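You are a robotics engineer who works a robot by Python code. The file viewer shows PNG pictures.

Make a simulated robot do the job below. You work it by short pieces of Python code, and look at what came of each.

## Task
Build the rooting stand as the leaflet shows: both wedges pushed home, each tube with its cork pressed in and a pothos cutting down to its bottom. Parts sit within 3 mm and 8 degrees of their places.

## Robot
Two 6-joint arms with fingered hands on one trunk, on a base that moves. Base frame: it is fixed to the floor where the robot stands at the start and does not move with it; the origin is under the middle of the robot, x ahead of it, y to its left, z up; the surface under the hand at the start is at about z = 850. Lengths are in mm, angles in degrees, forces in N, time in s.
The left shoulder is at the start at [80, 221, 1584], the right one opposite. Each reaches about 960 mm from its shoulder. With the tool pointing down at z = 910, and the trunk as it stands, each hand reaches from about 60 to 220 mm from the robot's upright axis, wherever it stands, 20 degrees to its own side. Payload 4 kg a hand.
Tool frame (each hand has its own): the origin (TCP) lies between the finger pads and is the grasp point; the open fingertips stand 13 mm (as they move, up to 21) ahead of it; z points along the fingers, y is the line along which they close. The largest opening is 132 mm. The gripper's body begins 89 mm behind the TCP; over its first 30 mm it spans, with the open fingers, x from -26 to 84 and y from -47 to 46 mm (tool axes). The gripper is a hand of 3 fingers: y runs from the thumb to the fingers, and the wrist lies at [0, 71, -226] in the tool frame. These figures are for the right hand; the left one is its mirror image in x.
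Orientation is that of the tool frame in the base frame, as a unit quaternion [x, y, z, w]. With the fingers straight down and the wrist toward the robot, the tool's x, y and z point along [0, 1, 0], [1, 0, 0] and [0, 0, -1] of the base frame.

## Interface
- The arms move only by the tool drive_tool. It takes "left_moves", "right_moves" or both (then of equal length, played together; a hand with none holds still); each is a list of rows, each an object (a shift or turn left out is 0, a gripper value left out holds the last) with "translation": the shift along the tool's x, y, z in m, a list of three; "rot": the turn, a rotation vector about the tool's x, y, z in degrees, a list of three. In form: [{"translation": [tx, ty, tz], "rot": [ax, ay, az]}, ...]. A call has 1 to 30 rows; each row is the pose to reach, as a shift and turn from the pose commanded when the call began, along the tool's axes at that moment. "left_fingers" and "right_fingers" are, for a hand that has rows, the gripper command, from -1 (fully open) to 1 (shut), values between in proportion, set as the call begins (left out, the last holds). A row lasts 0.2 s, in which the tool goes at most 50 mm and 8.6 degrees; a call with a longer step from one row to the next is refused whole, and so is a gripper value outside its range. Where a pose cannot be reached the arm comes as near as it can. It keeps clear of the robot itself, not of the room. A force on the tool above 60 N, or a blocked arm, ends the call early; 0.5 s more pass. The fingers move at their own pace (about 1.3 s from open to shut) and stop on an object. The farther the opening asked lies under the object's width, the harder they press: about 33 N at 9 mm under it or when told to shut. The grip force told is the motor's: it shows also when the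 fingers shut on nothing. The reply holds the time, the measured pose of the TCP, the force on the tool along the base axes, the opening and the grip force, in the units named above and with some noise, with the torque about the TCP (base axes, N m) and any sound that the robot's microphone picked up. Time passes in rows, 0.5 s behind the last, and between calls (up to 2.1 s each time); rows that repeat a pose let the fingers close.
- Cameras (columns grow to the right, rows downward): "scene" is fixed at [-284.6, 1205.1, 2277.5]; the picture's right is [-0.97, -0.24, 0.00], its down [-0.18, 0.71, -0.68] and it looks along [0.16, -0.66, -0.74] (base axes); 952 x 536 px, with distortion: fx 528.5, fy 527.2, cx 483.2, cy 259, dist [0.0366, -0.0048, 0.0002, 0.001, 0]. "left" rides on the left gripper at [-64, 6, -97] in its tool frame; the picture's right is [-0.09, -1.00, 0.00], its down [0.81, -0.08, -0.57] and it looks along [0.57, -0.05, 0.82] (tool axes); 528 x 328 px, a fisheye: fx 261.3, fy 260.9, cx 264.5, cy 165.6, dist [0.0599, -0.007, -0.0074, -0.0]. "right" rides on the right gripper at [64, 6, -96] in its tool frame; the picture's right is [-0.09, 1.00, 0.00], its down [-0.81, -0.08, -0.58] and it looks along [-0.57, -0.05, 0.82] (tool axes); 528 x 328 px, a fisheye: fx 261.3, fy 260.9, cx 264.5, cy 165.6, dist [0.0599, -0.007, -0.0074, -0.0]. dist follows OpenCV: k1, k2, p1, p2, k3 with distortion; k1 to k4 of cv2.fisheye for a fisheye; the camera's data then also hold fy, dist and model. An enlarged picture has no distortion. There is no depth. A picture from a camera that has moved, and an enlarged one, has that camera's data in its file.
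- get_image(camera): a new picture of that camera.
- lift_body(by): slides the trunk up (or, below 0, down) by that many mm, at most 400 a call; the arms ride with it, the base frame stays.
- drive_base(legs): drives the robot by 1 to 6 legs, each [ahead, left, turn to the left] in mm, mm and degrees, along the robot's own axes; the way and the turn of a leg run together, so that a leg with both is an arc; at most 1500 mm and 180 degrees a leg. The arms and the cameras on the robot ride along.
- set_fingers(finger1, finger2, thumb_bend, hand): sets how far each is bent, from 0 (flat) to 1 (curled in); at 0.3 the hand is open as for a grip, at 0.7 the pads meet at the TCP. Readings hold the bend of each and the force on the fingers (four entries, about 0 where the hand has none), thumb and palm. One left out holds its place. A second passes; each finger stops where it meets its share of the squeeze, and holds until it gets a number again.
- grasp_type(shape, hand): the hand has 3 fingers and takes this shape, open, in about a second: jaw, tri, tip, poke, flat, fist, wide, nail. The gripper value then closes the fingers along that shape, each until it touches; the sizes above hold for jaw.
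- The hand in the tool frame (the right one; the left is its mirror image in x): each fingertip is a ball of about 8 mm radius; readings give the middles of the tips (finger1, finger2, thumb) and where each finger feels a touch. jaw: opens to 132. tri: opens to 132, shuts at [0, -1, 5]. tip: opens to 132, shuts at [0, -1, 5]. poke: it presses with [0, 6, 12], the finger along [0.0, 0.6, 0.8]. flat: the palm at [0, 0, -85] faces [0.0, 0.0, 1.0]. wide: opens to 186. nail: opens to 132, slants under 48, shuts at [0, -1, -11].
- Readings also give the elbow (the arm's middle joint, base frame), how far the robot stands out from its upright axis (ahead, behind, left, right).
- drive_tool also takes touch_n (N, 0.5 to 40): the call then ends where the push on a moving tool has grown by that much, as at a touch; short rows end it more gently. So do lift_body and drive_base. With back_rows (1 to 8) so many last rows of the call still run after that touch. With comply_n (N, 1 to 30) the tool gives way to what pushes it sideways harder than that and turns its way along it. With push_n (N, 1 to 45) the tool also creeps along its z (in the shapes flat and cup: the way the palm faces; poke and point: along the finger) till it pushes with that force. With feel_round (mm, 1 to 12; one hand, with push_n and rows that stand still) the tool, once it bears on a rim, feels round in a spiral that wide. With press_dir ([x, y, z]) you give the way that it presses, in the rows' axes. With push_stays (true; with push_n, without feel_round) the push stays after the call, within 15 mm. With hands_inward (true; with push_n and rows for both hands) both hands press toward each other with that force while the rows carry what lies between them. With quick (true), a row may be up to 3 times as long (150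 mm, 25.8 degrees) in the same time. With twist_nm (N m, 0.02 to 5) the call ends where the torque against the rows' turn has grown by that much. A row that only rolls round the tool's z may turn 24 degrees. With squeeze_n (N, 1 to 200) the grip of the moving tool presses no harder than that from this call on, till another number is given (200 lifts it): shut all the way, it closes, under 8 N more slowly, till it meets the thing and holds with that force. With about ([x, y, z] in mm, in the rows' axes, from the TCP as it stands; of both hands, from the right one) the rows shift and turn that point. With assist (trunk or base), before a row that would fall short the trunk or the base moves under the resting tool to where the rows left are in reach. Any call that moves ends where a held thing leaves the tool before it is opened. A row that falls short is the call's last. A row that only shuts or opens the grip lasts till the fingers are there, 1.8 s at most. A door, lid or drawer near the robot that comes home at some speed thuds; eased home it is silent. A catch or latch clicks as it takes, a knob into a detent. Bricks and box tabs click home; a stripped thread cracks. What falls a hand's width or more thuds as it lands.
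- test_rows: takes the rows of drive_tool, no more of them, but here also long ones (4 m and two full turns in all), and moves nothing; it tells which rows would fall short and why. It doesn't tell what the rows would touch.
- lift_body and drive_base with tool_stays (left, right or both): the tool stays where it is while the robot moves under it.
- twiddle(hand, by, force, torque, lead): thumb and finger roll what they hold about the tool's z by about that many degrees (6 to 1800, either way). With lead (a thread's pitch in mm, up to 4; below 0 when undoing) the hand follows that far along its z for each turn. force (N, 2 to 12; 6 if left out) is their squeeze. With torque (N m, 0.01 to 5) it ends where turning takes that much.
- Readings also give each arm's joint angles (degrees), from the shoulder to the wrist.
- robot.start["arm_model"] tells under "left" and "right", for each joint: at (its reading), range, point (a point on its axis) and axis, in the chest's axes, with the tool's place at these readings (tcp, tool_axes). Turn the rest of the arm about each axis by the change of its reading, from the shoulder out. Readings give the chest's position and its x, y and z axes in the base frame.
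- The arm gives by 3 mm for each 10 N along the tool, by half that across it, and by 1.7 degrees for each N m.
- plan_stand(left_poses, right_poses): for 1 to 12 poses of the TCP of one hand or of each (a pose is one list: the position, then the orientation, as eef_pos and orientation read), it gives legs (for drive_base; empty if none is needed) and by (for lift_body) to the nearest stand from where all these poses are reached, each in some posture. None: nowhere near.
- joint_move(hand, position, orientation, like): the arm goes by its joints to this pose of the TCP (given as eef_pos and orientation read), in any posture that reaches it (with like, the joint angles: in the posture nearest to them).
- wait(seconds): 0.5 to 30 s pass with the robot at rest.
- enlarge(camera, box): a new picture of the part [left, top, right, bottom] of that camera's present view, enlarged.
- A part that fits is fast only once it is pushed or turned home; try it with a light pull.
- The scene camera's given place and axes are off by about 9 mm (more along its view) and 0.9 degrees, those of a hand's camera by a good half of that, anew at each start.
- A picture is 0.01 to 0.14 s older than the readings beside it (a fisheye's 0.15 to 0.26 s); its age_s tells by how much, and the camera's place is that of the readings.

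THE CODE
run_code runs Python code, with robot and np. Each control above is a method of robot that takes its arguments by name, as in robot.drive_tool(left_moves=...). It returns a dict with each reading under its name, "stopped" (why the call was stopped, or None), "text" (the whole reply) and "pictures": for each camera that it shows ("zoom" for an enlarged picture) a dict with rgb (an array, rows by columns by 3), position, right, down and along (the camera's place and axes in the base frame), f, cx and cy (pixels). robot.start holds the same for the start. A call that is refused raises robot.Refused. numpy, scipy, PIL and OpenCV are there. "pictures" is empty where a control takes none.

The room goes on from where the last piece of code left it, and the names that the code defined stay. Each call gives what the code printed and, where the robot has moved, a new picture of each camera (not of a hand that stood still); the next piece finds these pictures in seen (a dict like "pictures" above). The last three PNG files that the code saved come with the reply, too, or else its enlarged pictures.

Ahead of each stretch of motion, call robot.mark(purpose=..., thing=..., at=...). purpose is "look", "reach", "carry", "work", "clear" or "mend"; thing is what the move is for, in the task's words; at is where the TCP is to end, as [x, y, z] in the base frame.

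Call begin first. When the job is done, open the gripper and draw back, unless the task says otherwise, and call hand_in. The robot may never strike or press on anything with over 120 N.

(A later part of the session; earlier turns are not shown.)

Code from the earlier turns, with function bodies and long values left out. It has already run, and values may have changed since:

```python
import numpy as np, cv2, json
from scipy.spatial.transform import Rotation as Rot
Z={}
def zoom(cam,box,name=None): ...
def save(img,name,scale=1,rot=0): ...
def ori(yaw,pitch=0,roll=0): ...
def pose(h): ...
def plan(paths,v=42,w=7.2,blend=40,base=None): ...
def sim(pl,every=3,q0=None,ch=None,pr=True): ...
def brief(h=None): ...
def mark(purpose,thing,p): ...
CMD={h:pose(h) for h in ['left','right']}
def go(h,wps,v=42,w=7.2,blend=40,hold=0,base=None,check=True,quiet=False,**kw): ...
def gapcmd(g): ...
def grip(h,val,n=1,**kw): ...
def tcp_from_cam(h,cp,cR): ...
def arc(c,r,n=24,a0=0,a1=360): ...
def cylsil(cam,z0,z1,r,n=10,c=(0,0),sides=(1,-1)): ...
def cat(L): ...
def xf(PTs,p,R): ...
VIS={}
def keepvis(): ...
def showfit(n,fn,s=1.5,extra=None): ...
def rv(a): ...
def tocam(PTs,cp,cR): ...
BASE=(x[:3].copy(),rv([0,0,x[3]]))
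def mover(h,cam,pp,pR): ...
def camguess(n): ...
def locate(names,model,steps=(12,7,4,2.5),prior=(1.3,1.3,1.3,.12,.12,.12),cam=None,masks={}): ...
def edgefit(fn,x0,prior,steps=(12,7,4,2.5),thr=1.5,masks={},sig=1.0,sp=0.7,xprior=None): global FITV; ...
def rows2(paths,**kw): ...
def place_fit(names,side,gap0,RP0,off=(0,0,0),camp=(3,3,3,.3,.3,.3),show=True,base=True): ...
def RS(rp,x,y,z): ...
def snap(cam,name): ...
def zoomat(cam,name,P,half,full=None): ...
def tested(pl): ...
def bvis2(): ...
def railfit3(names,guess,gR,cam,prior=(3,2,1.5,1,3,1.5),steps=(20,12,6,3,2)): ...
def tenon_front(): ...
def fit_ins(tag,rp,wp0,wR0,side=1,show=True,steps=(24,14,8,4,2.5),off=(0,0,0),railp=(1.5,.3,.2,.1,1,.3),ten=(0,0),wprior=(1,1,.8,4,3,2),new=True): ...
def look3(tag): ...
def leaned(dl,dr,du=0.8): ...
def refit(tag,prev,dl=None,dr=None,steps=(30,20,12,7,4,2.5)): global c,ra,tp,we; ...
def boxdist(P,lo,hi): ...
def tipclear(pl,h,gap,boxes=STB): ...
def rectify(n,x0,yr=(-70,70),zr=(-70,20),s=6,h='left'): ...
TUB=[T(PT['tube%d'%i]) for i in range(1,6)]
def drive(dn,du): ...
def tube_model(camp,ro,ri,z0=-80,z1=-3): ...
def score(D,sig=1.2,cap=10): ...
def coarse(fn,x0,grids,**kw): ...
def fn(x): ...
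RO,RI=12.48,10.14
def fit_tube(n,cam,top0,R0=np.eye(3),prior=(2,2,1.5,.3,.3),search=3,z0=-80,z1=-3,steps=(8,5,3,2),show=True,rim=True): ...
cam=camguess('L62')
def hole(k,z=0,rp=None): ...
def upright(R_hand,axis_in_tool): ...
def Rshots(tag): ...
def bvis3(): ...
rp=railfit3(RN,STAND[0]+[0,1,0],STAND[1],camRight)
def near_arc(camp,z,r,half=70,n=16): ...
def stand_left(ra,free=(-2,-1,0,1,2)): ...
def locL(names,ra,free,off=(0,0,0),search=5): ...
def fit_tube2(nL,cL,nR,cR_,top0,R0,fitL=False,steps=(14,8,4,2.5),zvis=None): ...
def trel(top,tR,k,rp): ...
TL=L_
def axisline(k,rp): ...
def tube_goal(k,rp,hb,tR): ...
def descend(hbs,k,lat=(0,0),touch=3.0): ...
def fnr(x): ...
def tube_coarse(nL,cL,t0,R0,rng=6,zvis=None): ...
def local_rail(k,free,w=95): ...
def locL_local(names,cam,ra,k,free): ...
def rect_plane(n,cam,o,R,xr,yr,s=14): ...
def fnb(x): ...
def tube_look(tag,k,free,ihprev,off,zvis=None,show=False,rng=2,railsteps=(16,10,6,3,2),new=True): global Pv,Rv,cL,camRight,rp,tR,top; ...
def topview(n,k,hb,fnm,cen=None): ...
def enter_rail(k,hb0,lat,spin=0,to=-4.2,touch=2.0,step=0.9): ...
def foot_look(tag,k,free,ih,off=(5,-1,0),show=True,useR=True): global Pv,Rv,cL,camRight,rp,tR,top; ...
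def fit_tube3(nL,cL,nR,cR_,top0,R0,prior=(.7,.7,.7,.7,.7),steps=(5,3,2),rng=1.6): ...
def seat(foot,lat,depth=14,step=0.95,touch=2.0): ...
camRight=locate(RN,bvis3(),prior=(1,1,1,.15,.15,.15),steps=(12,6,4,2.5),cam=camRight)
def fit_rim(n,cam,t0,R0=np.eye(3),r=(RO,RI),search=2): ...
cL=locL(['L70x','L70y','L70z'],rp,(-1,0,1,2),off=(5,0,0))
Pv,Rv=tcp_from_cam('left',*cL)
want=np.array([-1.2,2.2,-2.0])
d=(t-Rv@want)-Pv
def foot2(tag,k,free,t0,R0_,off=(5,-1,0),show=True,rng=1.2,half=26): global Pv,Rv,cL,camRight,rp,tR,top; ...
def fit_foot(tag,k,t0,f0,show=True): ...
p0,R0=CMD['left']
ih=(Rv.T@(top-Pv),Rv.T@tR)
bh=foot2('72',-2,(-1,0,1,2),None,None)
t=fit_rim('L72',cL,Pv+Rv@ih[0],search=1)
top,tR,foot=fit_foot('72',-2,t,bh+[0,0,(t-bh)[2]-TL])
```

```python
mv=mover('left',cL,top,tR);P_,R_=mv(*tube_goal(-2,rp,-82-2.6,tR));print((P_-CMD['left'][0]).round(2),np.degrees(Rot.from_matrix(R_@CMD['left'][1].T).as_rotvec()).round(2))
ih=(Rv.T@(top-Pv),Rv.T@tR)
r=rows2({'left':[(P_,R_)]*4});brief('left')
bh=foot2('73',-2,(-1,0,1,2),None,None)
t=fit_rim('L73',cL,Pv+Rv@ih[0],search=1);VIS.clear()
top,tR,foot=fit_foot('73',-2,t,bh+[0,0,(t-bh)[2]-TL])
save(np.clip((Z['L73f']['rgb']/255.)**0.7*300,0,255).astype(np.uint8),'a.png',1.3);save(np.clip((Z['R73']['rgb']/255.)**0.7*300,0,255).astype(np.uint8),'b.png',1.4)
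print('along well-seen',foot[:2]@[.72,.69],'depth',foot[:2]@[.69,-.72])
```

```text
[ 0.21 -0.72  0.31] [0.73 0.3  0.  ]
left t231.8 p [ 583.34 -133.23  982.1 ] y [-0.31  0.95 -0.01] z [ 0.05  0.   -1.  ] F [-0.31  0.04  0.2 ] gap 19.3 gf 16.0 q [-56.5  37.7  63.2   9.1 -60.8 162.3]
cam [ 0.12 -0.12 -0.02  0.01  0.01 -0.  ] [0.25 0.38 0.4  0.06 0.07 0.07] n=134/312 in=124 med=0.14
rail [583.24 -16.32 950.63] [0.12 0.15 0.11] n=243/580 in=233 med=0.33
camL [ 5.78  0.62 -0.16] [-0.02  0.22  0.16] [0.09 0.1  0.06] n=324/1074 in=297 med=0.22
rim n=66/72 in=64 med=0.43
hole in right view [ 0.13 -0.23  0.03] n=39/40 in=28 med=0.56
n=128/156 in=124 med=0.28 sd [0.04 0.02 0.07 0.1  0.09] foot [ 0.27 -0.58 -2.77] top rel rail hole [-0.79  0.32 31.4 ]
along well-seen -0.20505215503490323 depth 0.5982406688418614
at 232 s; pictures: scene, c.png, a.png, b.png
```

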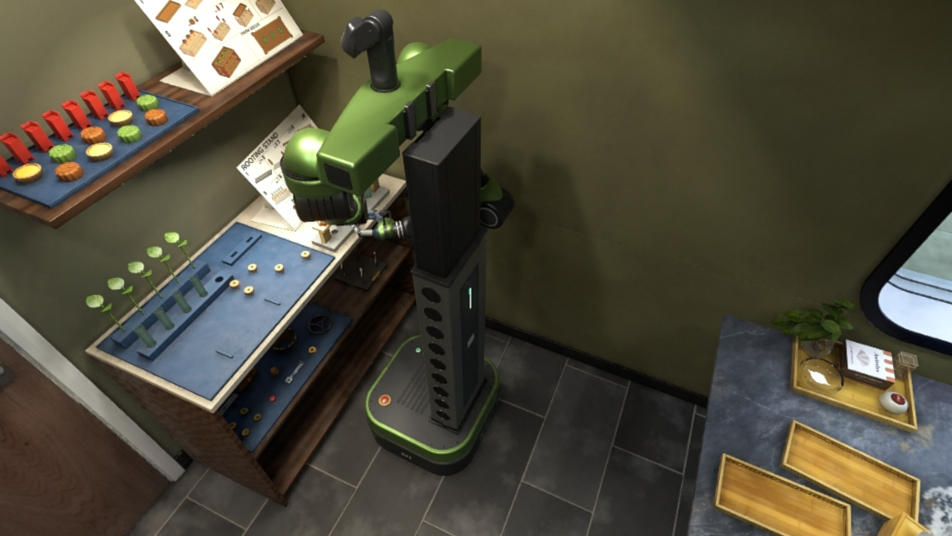

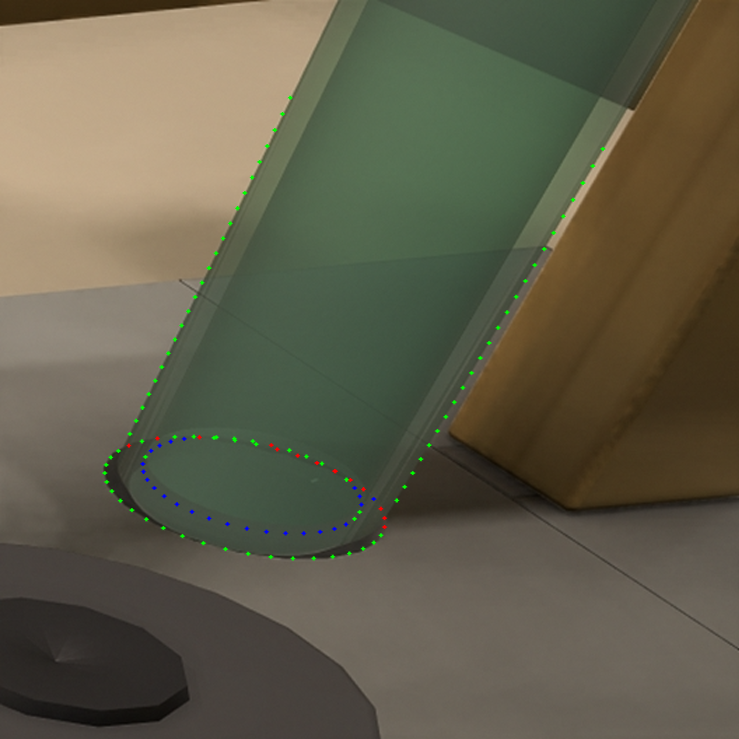

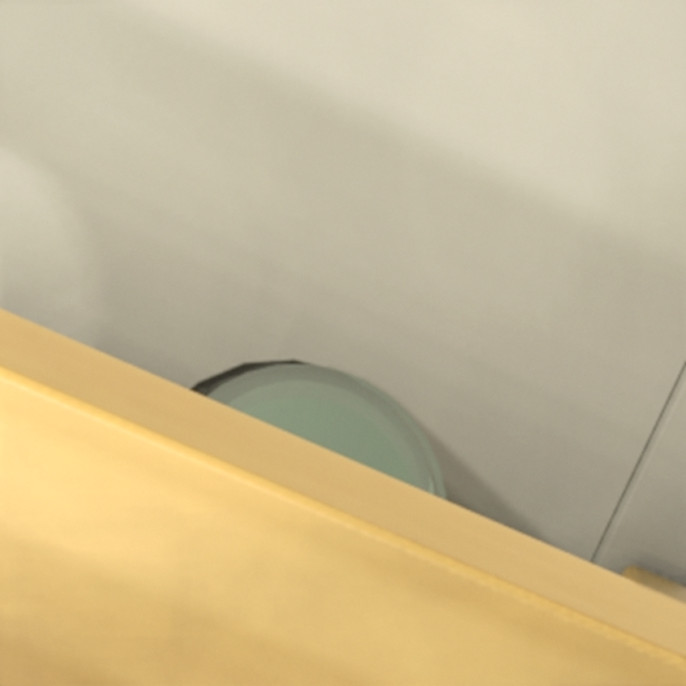

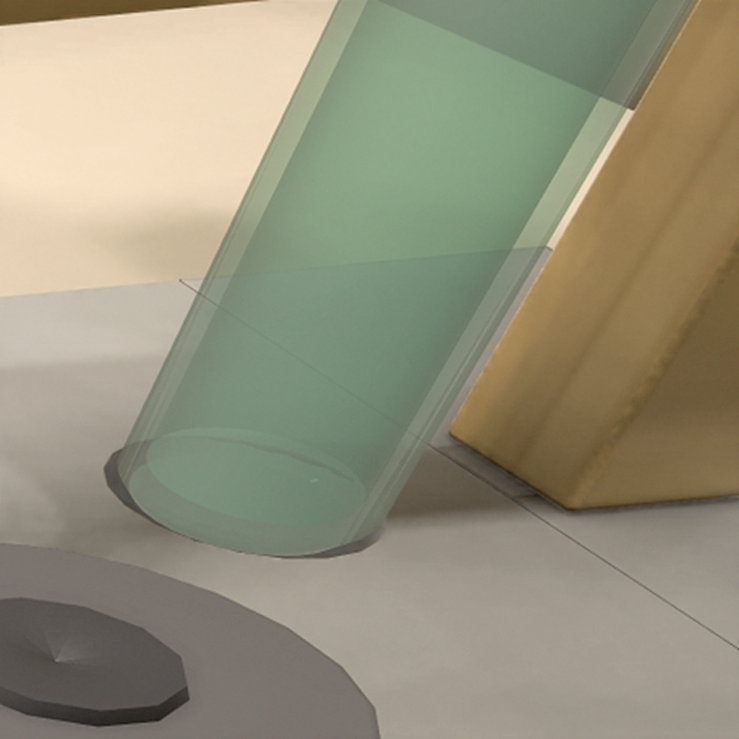

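```python
def swing(dfoot,dtop=(0,0),dz=0,rows=4):
    """turn the hand about the tube's top so that the foot would shift by dfoot"""
    p0,R0=CMD['left'];w=np.cross([0,0,-1.],[dfoot[0]-dtop[0],dfoot[1]-dtop[1],0])/TL
    return rows2({'left':[(p0+[dtop[0],dtop[1],dz],rv(np.degrees(w))@R0)]*rows})
def gam(n,g=.7,k=300): return np.clip((Z[n]['rgb']/255.)**g*k,0,255).astype(np.uint8)
r=swing((-1.35,1.5),(0.2,0));brief('left')
zoomat('right','R74',bh+[0,0,16],26);zoomat('left','L74f',bh+[10,0,0],22)
save(gam('L74f'),'a.png',1.3);save(gam('R74'),'b.png',1.4)
```

```text
left t232.7 p [ 583.42 -133.11  981.9 ] y [-0.32  0.95  0.  ] z [ 0.03  0.01 -1.  ] F [ 0.45  0.29 -0.2 ] gap 18.9 gf 15.9 q [-56.4  38.6  61.8   9.5 -61.5 162.3]
at 233 s; pictures: scene, a.png, b.png
```

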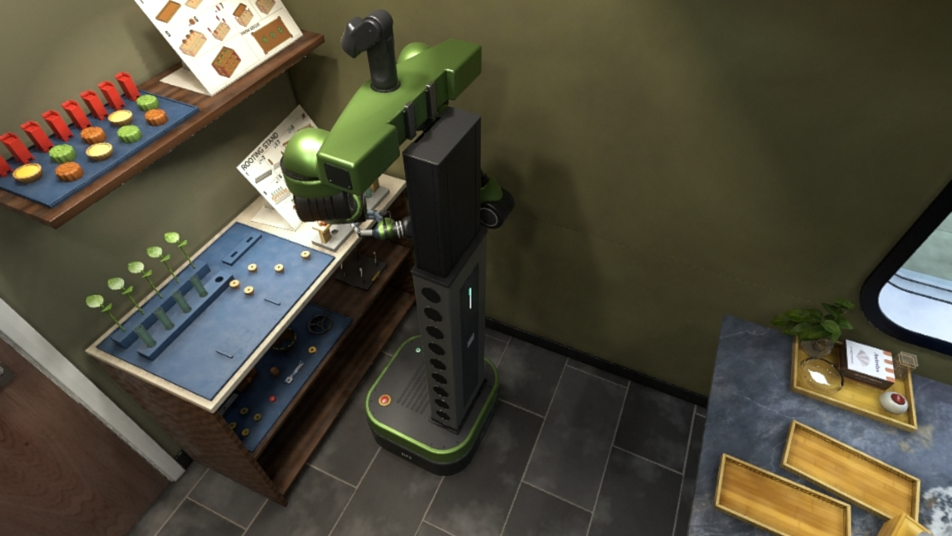

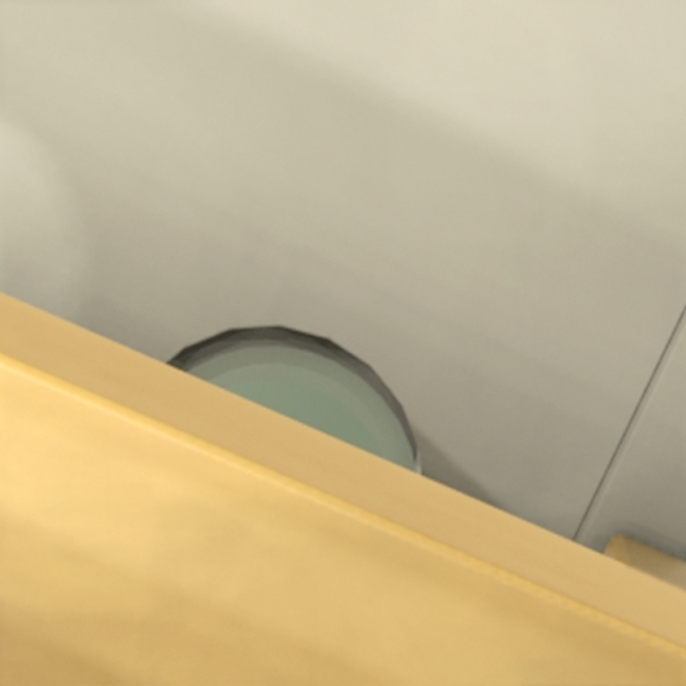

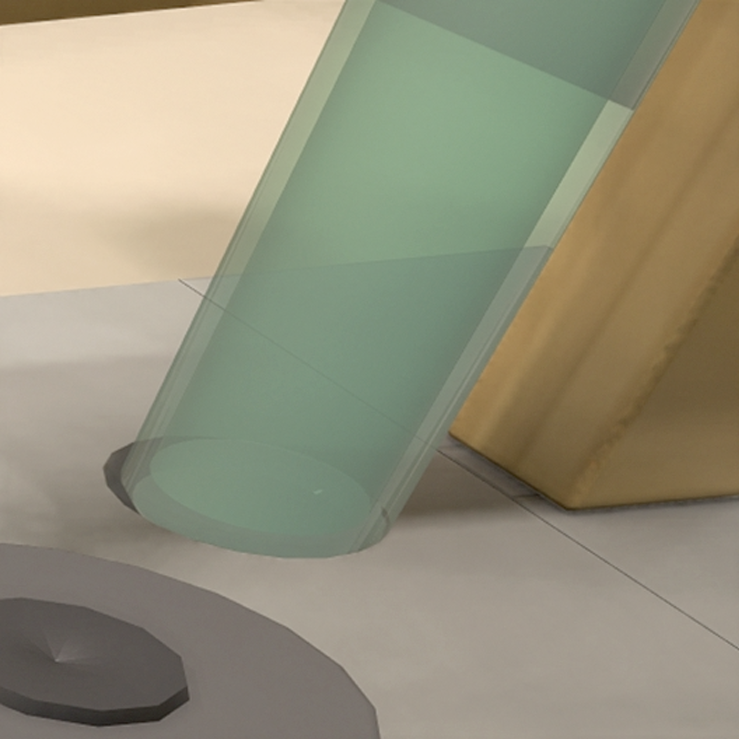

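```python
p0,R0=CMD['left']
r=rows2({'left':[(p0+np.array([.6,.45,0]),R0)]*3})
zoomat('right','R75',bh+[0,0,16],26);zoomat('left','L75f',bh+[10,0,0],22)
save(gam('L75f'),'a.png',1.3);save(gam('R75'),'b.png',1.4)
```

```text
at 233 s; pictures: scene, a.png, b.png
```

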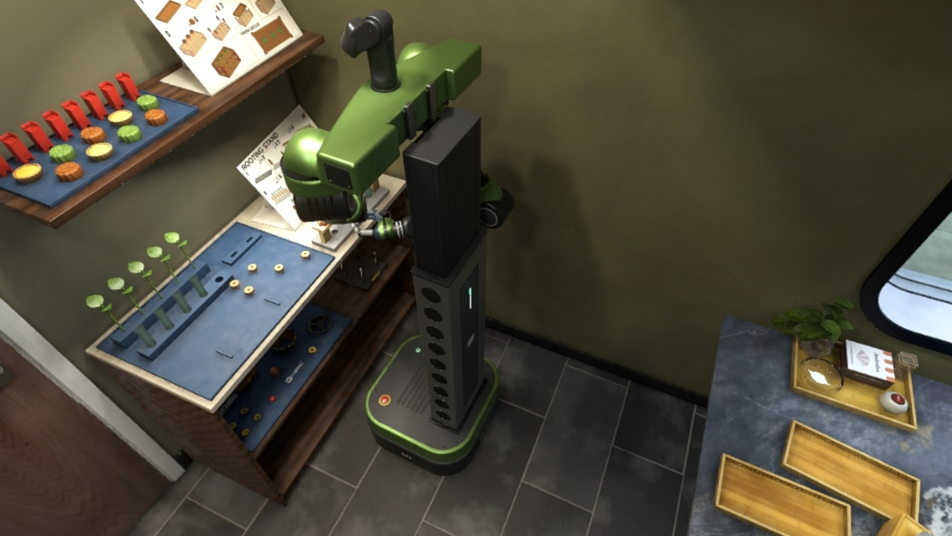

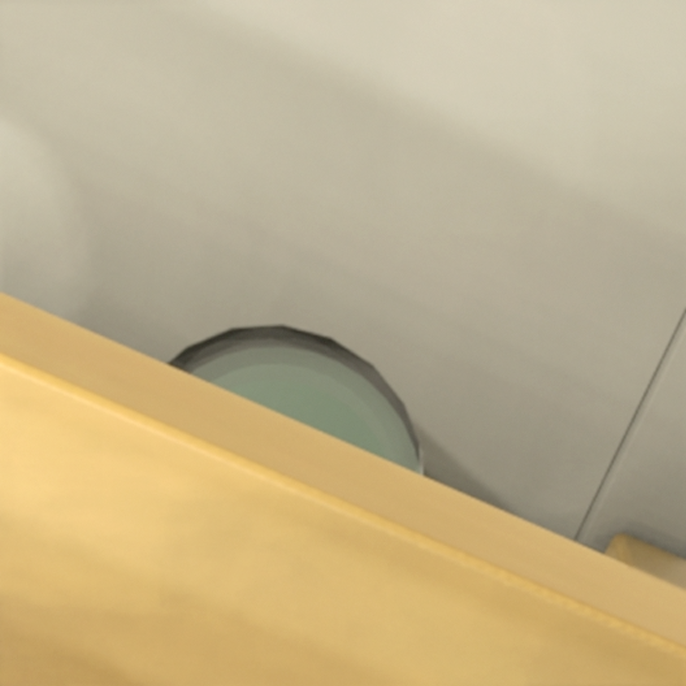

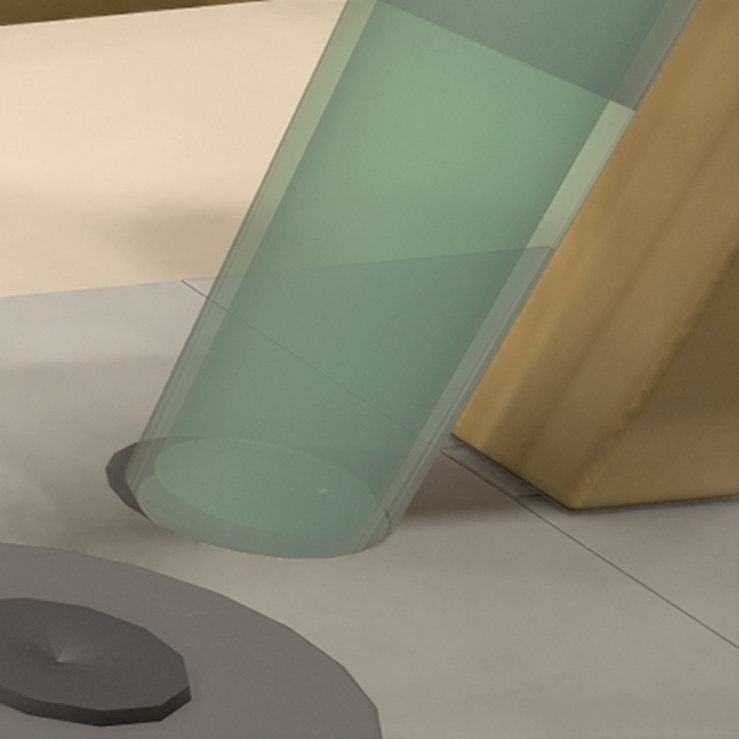

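```python
p0,R0=CMD['left']
r=rows2({'left':[(p0+np.array([.8,.6,0]),R0)]*3})
zoomat('right','R76',bh+[0,0,16],26);zoomat('left','L76f',bh+[10,0,0],22)
save(gam('L76f'),'a.png',1.3);save(gam('R76'),'b.png',1.4)
```

```text
at 234 s; pictures: scene, a.png, b.png
```

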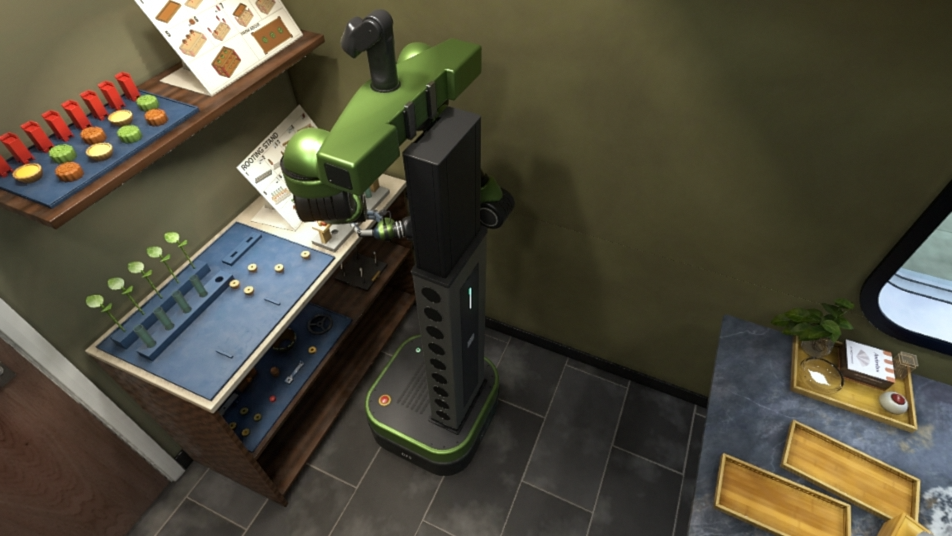

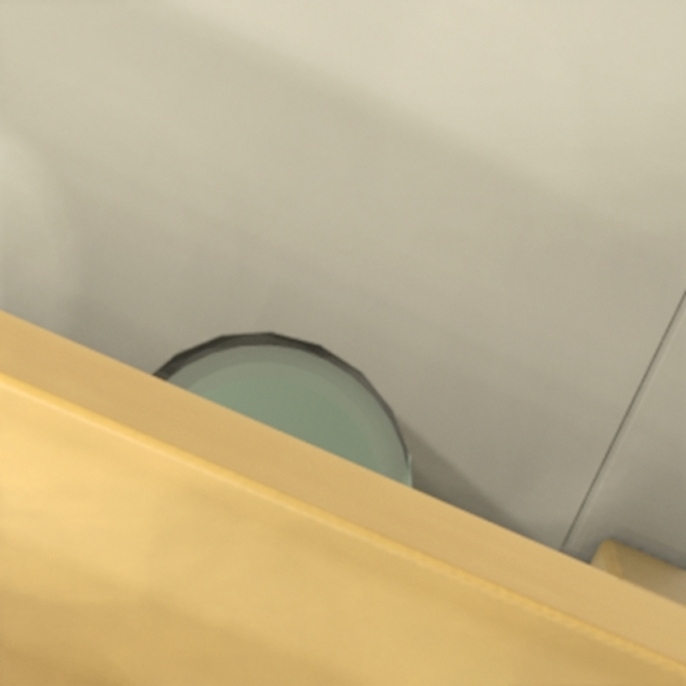

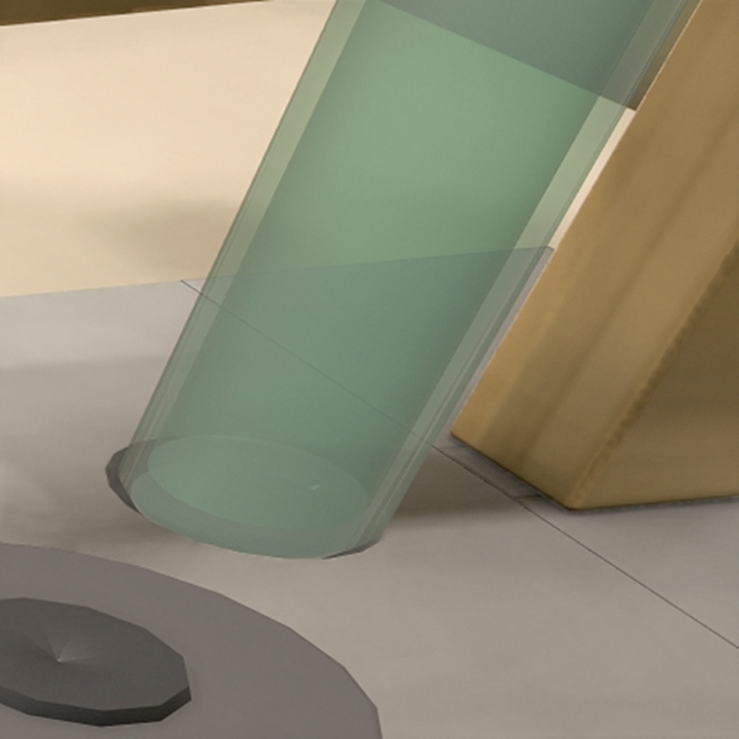

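```python
mark('carry','tube 1',hole(-2,19))
r=seat([0,0,-1.9],(0,0.1),depth=15.5,step=1.0,touch=2.5)
zoomat('right','R77',bh+[0,0,16],26);zoomat('left','L77f',bh+[10,0,0],22);Z['R77w']=zoom('right',[400,30,528,158])
save(gam('L77f'),'a.png',1.1);save(gam('R77'),'b.png',1.2);save(Z['R77w'],'c.png',1.2)
```

```text
>> ["stopped in row 7 (left hand): the force on the tool changed by as much as was asked; the commanded pose now lies on the row's line, as far along as the tool got"]
left t235.9 p [ 585.69 -131.22  980.4 ] y [-0.32  0.95  0.  ] z [ 0.03  0.01 -1.  ] F [-1.02  0.51  2.  ] gap 19.6 gf 16.1 q [-56.2  38.8  61.2   9.7 -61.  162. ]
went [ 1.61 -0.39 -1.  ] foot z -2.9
at 236 s; pictures: scene, a.png, b.png, c.png
```

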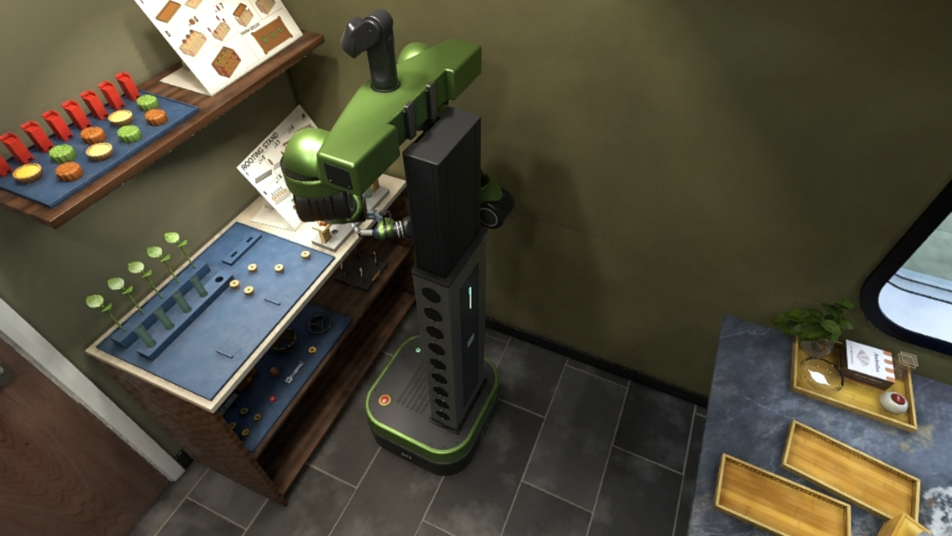

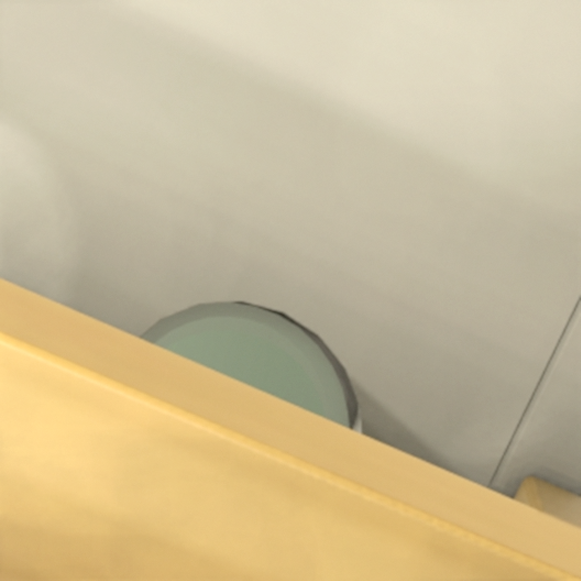

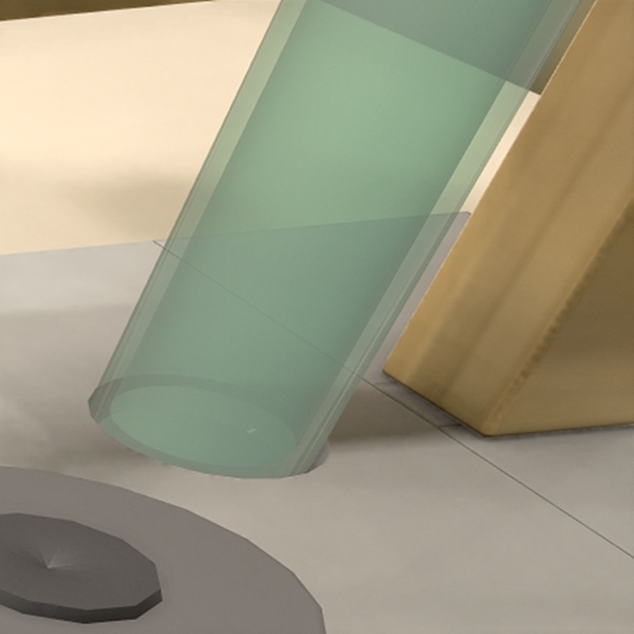

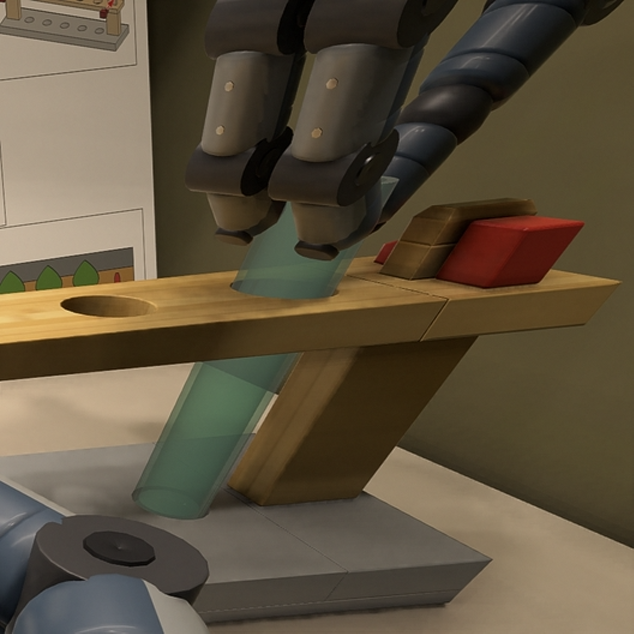

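```python
p0,R0=CMD['left'];mark('mend','tube 1: centre its foot',pose('left')[0]+[-.8,-.7,1.5])
r=rows2({'left':[(p0+np.array([-.3,-.3,1.4]),R0)]+[(p0+np.array([-.75,-.75,1.4]),R0)]*8});brief('left')
zoomat('right','R78',bh+[0,0,16],26);zoomat('left','L78f',bh+[10,0,0],22)
save(gam('L78f'),'a.png',1.3);save(gam('R78'),'b.png',1.4)
```

```text
left t237.8 p [ 583.77 -131.3   981.6 ] y [-0.32  0.95  0.  ] z [ 0.03  0.01 -1.  ] F [-0.94  0.12 -0.2 ] gap 19.6 gf 16.2 q [-56.3  38.8  61.3   9.6 -61.2 162.1]
at 238 s; pictures: scene, a.png, b.png
```

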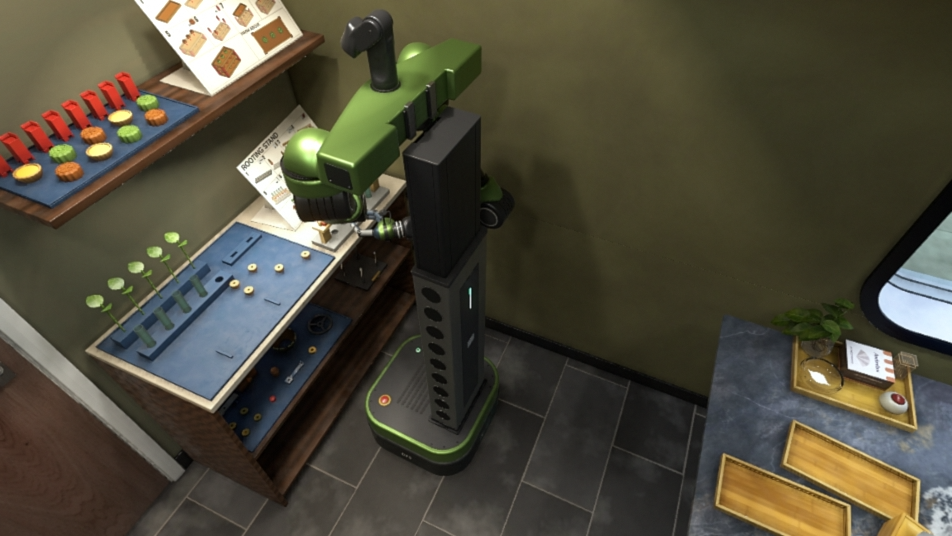

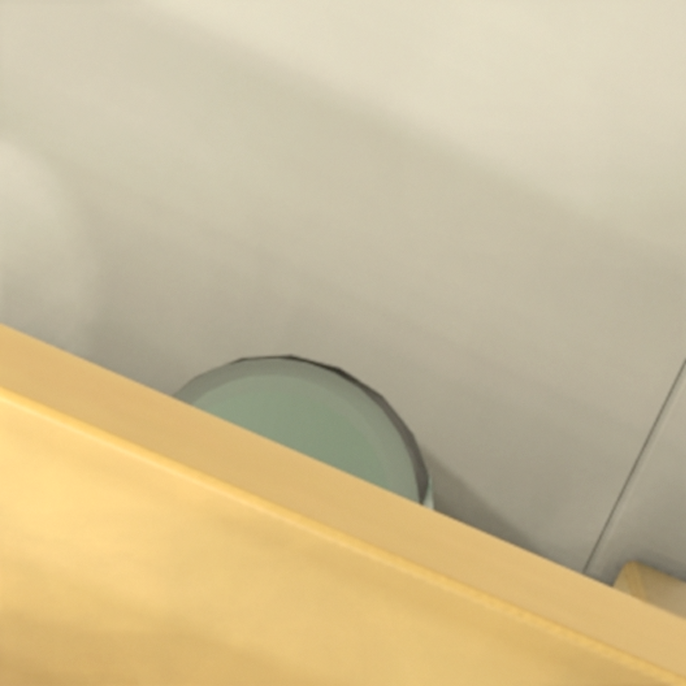

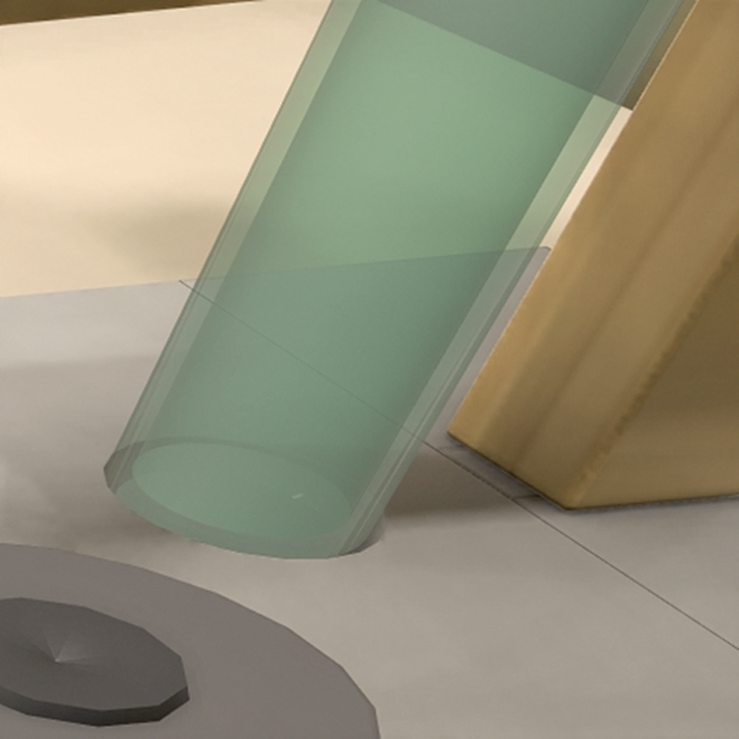

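```python
def sweep(path,push=1.3,hold=4,**kw):
    """foot offsets (n,u) made by turning about the rail's level, with a light push along the tool"""
    p0,R0=CMD['left'];W=[];hr=max(20,pose('left')[0][2]-rp[0][2]+3)
    for f in path:
        f=np.array([f[0],f[1],0.]);w=np.cross([0,0,-1.],f)/78.;W.append((p0-f*hr/78.,rv(np.degrees(w))@R0))
    b=pose('left')[0];r=rows2({'left':W+[W[-1]]*hold},push_n=push,**kw);brief('left');dz=pose('left')[0][2]-b[2]
    CMD['left']=(W[-1][0]+[0,0,dz],W[-1][1]);print('sank',round(-dz,1));return r
r=sweep([np.array([-.8,-2.3])*f for f in np.linspace(0,1,11)])
zoomat('right','R79',bh+[0,0,16],26);zoomat('left','L79f',bh+[10,0,0],22);Z['R79w']=zoom('right',[400,30,528,158])
save(gam('L79f'),'a.png',1.1);save(gam('R79'),'b.png',1.2);save(Z['R79w'],'c.png',1.2)
```

```text
left t241.1 p [ 584.3 -131.4  973. ] y [-0.31  0.95 -0.02] z [ 0.02 -0.02 -1.  ] F [ 0.39  0.08 -0.7 ] gap 19.5 gf 16.0 q [-55.7  37.8  61.5  11.4 -59.4 161.4]
sank 8.6
at 241 s; pictures: scene, left, a.png, b.png, c.png
```

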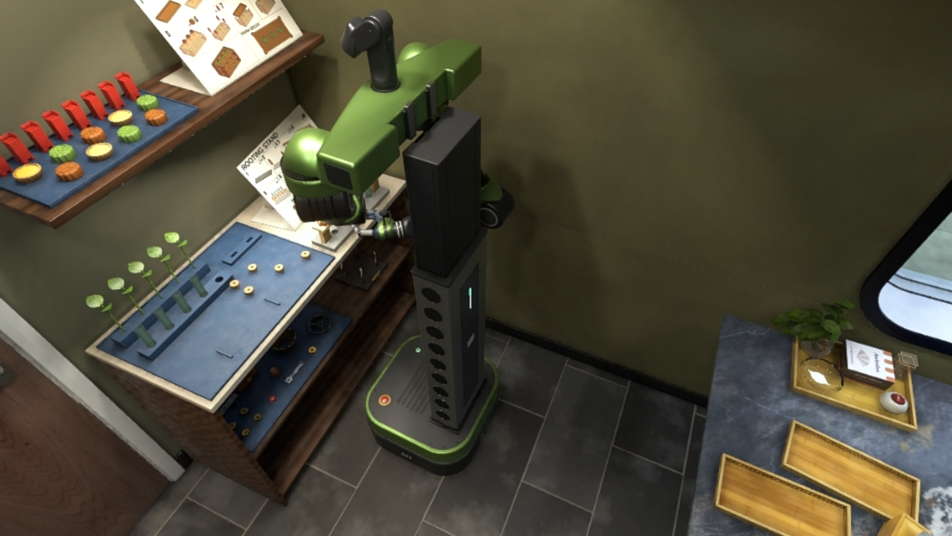

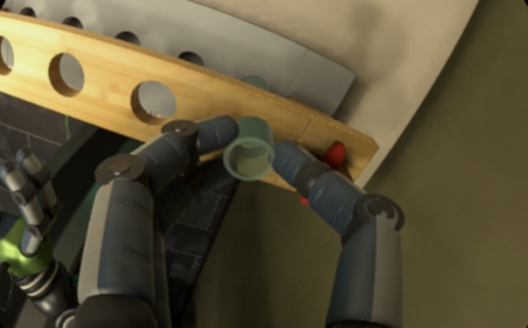

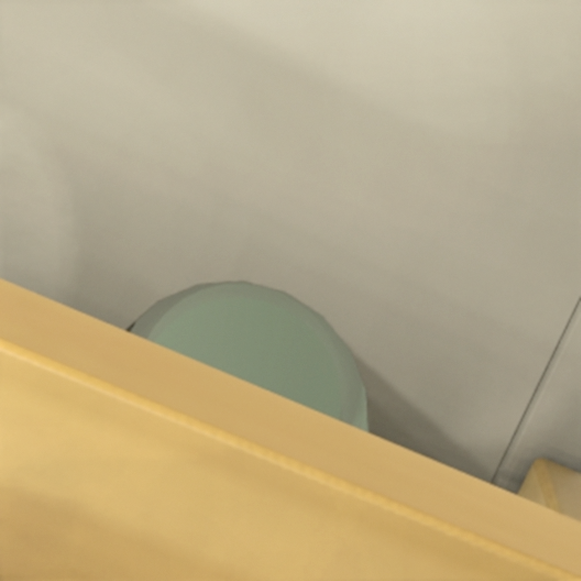

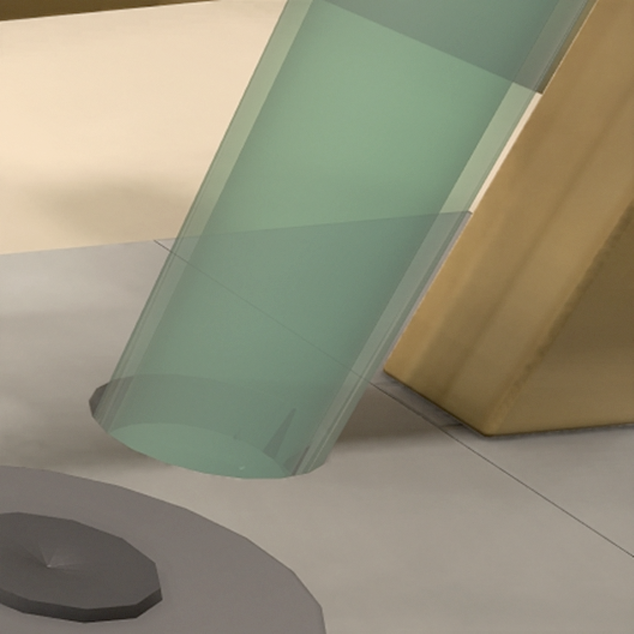

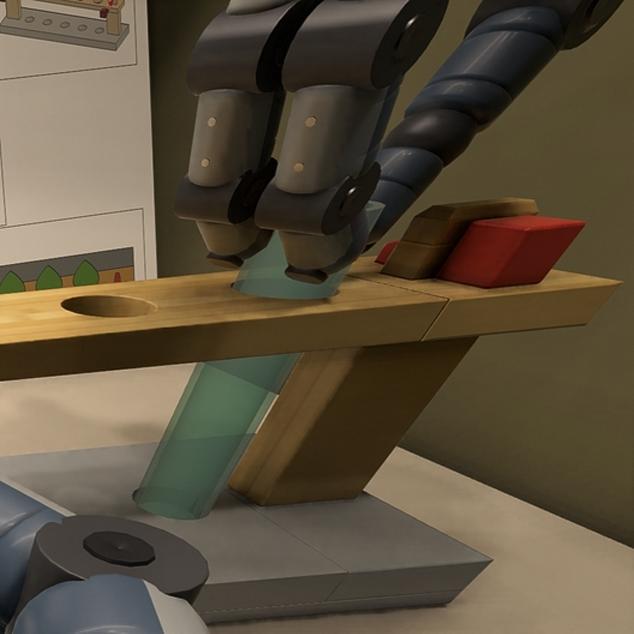

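```python
mark('carry','tube 1',hole(-2,19))
p0,R0=CMD['left'];b=pose('left')[0]
r=rows2({'left':[(p0+[0,0,-0.9*i],R0) for i in range(1,7)]},touch_n=2.5);brief('left')
if r['stopped']: CMD['left']=(p0+[0,0,pose('left')[0][2]-b[2]],R0)
mark('clear','tube 1',pose('left')[0]+[0,0,25])
r=grip('left',gapcmd(24),n=2)
def top_check(tag,k,free,h0=20.3,r=(RO,RI)):
    global cL,Pv,Rv,rp,camRight
    Z['L'+tag]=zoom('left',[195,60,335,200]);Z['L%sx'%tag]=zoom('left',[0,0,200,130]);Z['L%sy'%tag]=zoom('left',[170,10,350,150]);Z['L%sz'%tag]=zoom('left',[328,40,528,240]);RN=Rshots(tag)
    camRight=locate(RN,bvis3(),prior=(1,1,1,.15,.15,.15),steps=(12,6,4,2.5),cam=camRight);rp=railfit3(RN,*rp,camRight,steps=(16,10,6,3,2));VIS.clear()
    cL=locL(['L%sx'%tag,'L%sy'%tag,'L%sz'%tag],rp,free,off=(5,0,0));VIS.clear();Pv,Rv=tcp_from_cam('left',*cL)
    t=fit_rim('L'+tag,cL,hole(k,h0,rp),r=r);showfit('L'+tag,'a.png',1.1);VIS.clear()
    print('top rel rail hole',(rp[1].T@(t-hole(k,0,rp))).round(2),'foot z %.1f'%((t-RS(BASE,0,56.15*k,0))[2]-TL),'in tool',(Rv.T@(t-Pv)).round(1),'Pv-CMD',(Pv-CMD['left'][0]).round(1));return t
t=top_check('80',-2,(-1,0,1,2))
Z['R80w']=zoom('right',[400,30,528,158]);save(Z['R80w'],'c.png',1.2)
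```

```text
>> ["stopped in row 6 (left hand): the force on the tool changed by as much as was asked; the commanded pose now lies on the row's line, as far along as the tool got"]
left t243.0 p [ 584.97 -131.67  969.5 ] y [-0.31  0.95 -0.02] z [ 0.02 -0.02 -1.  ] F [ 0.14  0.33 -0.1 ] gap 19.5 gf 15.6 q [-55.8  37.9  60.9  11.4 -58.9 161.3]
left t243.7 p [ 584.61 -130.42  970.2 ] y [-0.31  0.95 -0.02] z [ 0.02 -0.02 -1.  ] F [-0.02  0.1   0.8 ] gap 22.8 gf 0.0 q [-55.7  37.7  61.2  11.5 -59.  161.3]
   tips [[-12.6, 18.2, 3.9], [11.9, 18.1, 5.0], [-0.4, -18.8, 3.2]] ff [0.4, 0.3, 0.0, 0.0, 0.4, 0.0] [('left_touch', [[-7.2, 11.7, 4.3], [7.3, 11.4, 5.5], [-0.6, -10.3, 3.8]])]
cam [-0.14  0.09  0.16 -0.    0.01  0.  ] [0.25 0.38 0.4  0.06 0.07 0.07] n=131/312 in=126 med=0.12
rail [583.47 -16.46 950.67] [0.13 0.17 0.19] n=235/580 in=220 med=0.34
camL [ 5.15 -1.85  0.36] [0.08 0.12 0.24] [0.09 0.13 0.06] n=273/1074 in=257 med=0.22
rim n=71/72 in=70 med=0.14
top rel rail hole [ 1.19 -0.07 20.28] foot z -13.9 in tool [-0.6  1.4 -2.2] Pv-CMD [ 1.8  0.4 -4. ]
at 244 s; pictures: scene, left, a.png, c.png
```

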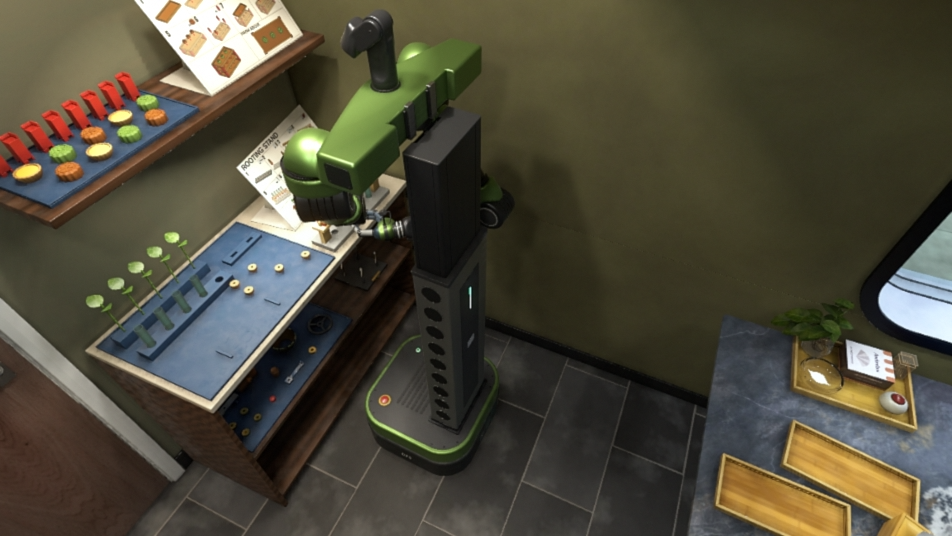

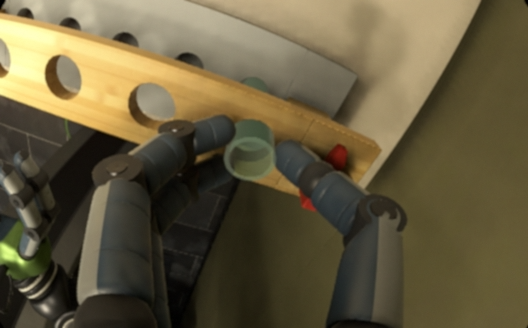

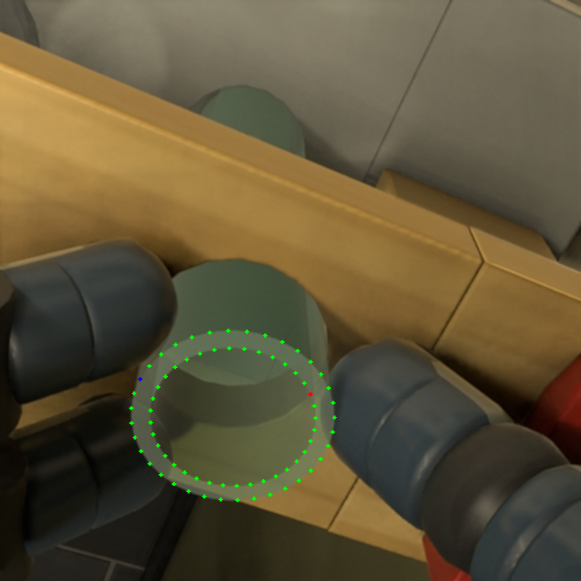

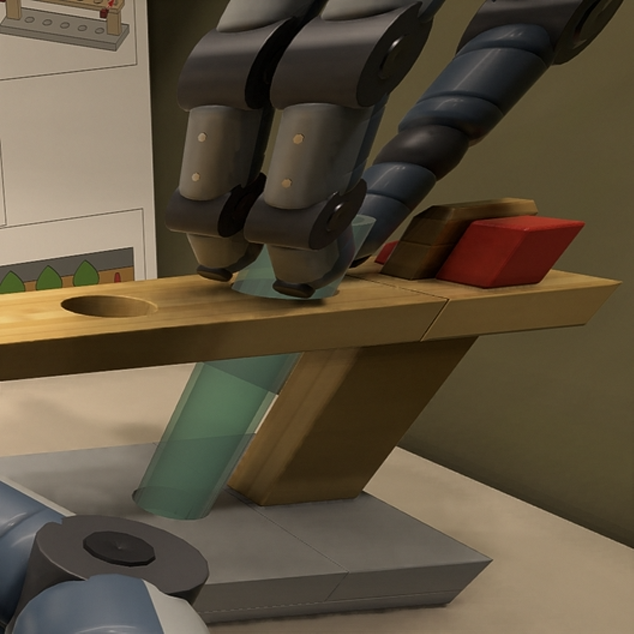

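```python
CMD['left']=(Pv.copy(),CMD['left'][1]);GT=np.array([-0.7,2.0,-0.8])
TUBc=[TUB[i]+[-4.96,0.13,-1.06] for i in range(5)];OFFP=np.array([7.2,-1.9,4.7])
def to_tube(i,yaw,gap=40,open0=28):
    p0,R0=CMD['left'];R1=ori(yaw);g=TUBc[i]-R1@GT+OFFP+[0,0,2.0]
    WL=[(p0+[0,0,34],R0,16),(np.array([650,(p0[1]+g[1])/2,1030.]),ori((yaw+105)/2),150),(g+[-2,-6,34],R1,16),(g,R1)]
    pl=plan({'left':WL},base=CMD)
    if not tested(pl): sim(pl,3);raise RuntimeError
    print('first rows',np.round(pl['left'][2][:3]-p0,1).tolist(),'last',np.round(pl['left'][2][-5:]-g,1).tolist())
    r=rows2({'left':[(p0,R0),(p0+[0,0,7],R0)]},left_fingers=gapcmd(open0))
    mark('reach','tube %d'%(i+1),g-OFFP)
    r=go('left',WL,hold=2,fingers=gapcmd(gap),quiet=True);brief('left');return r
def tube_pick_look(tag,i,show=True):
    global cam,Pv,Rv,top,tR
    Z['L'+tag]=zoom('left',[200,70,325,195]);cam=camguess('L'+tag);Pv,Rv=tcp_from_cam('left',*cam)
    top,tR=fit_tube('L'+tag,cam,TUBc[i],search=4,show=show);print('in tool',(Rv.T@(top-Pv)).round(2),'CMD-Pv',(CMD['left'][0]-Pv).round(1))
r=to_tube(1,112);tube_pick_look('81',1)
```

```text
first rows [[0.0, 0.0, 15.8], [4.1, 21.2, 35.8], [11.8, 61.2, 39.1]] last [[-34.0, -90.8, 39.3], [-19.6, -52.6, 36.9], [-5.2, -14.5, 33.7], [-0.6, -1.9, 10.9], [0.0, 0.0, 0.0]]
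left t250.2 p [769.25 533.37 974.  ] y [-0.38  0.93 -0.01] z [ 0.01 -0.01 -1.  ] F [-0.28  0.35 -0.5 ] gap 39.6 gf 0.0 q [ 16.8  27.9  78.7  40.9 -98.9 104.7]
tube top [766.88 533.36 971.03] axis [0. 0. 1.] [0.05 0.03 0.09 0.05 0.1 ] n=100/100 in=100 med=0.06
in tool [-1.17 -0.04  1.48] CMD-Pv [ 8.7 -1.6  3.4]
at 250 s; pictures: scene, left, a.png
```

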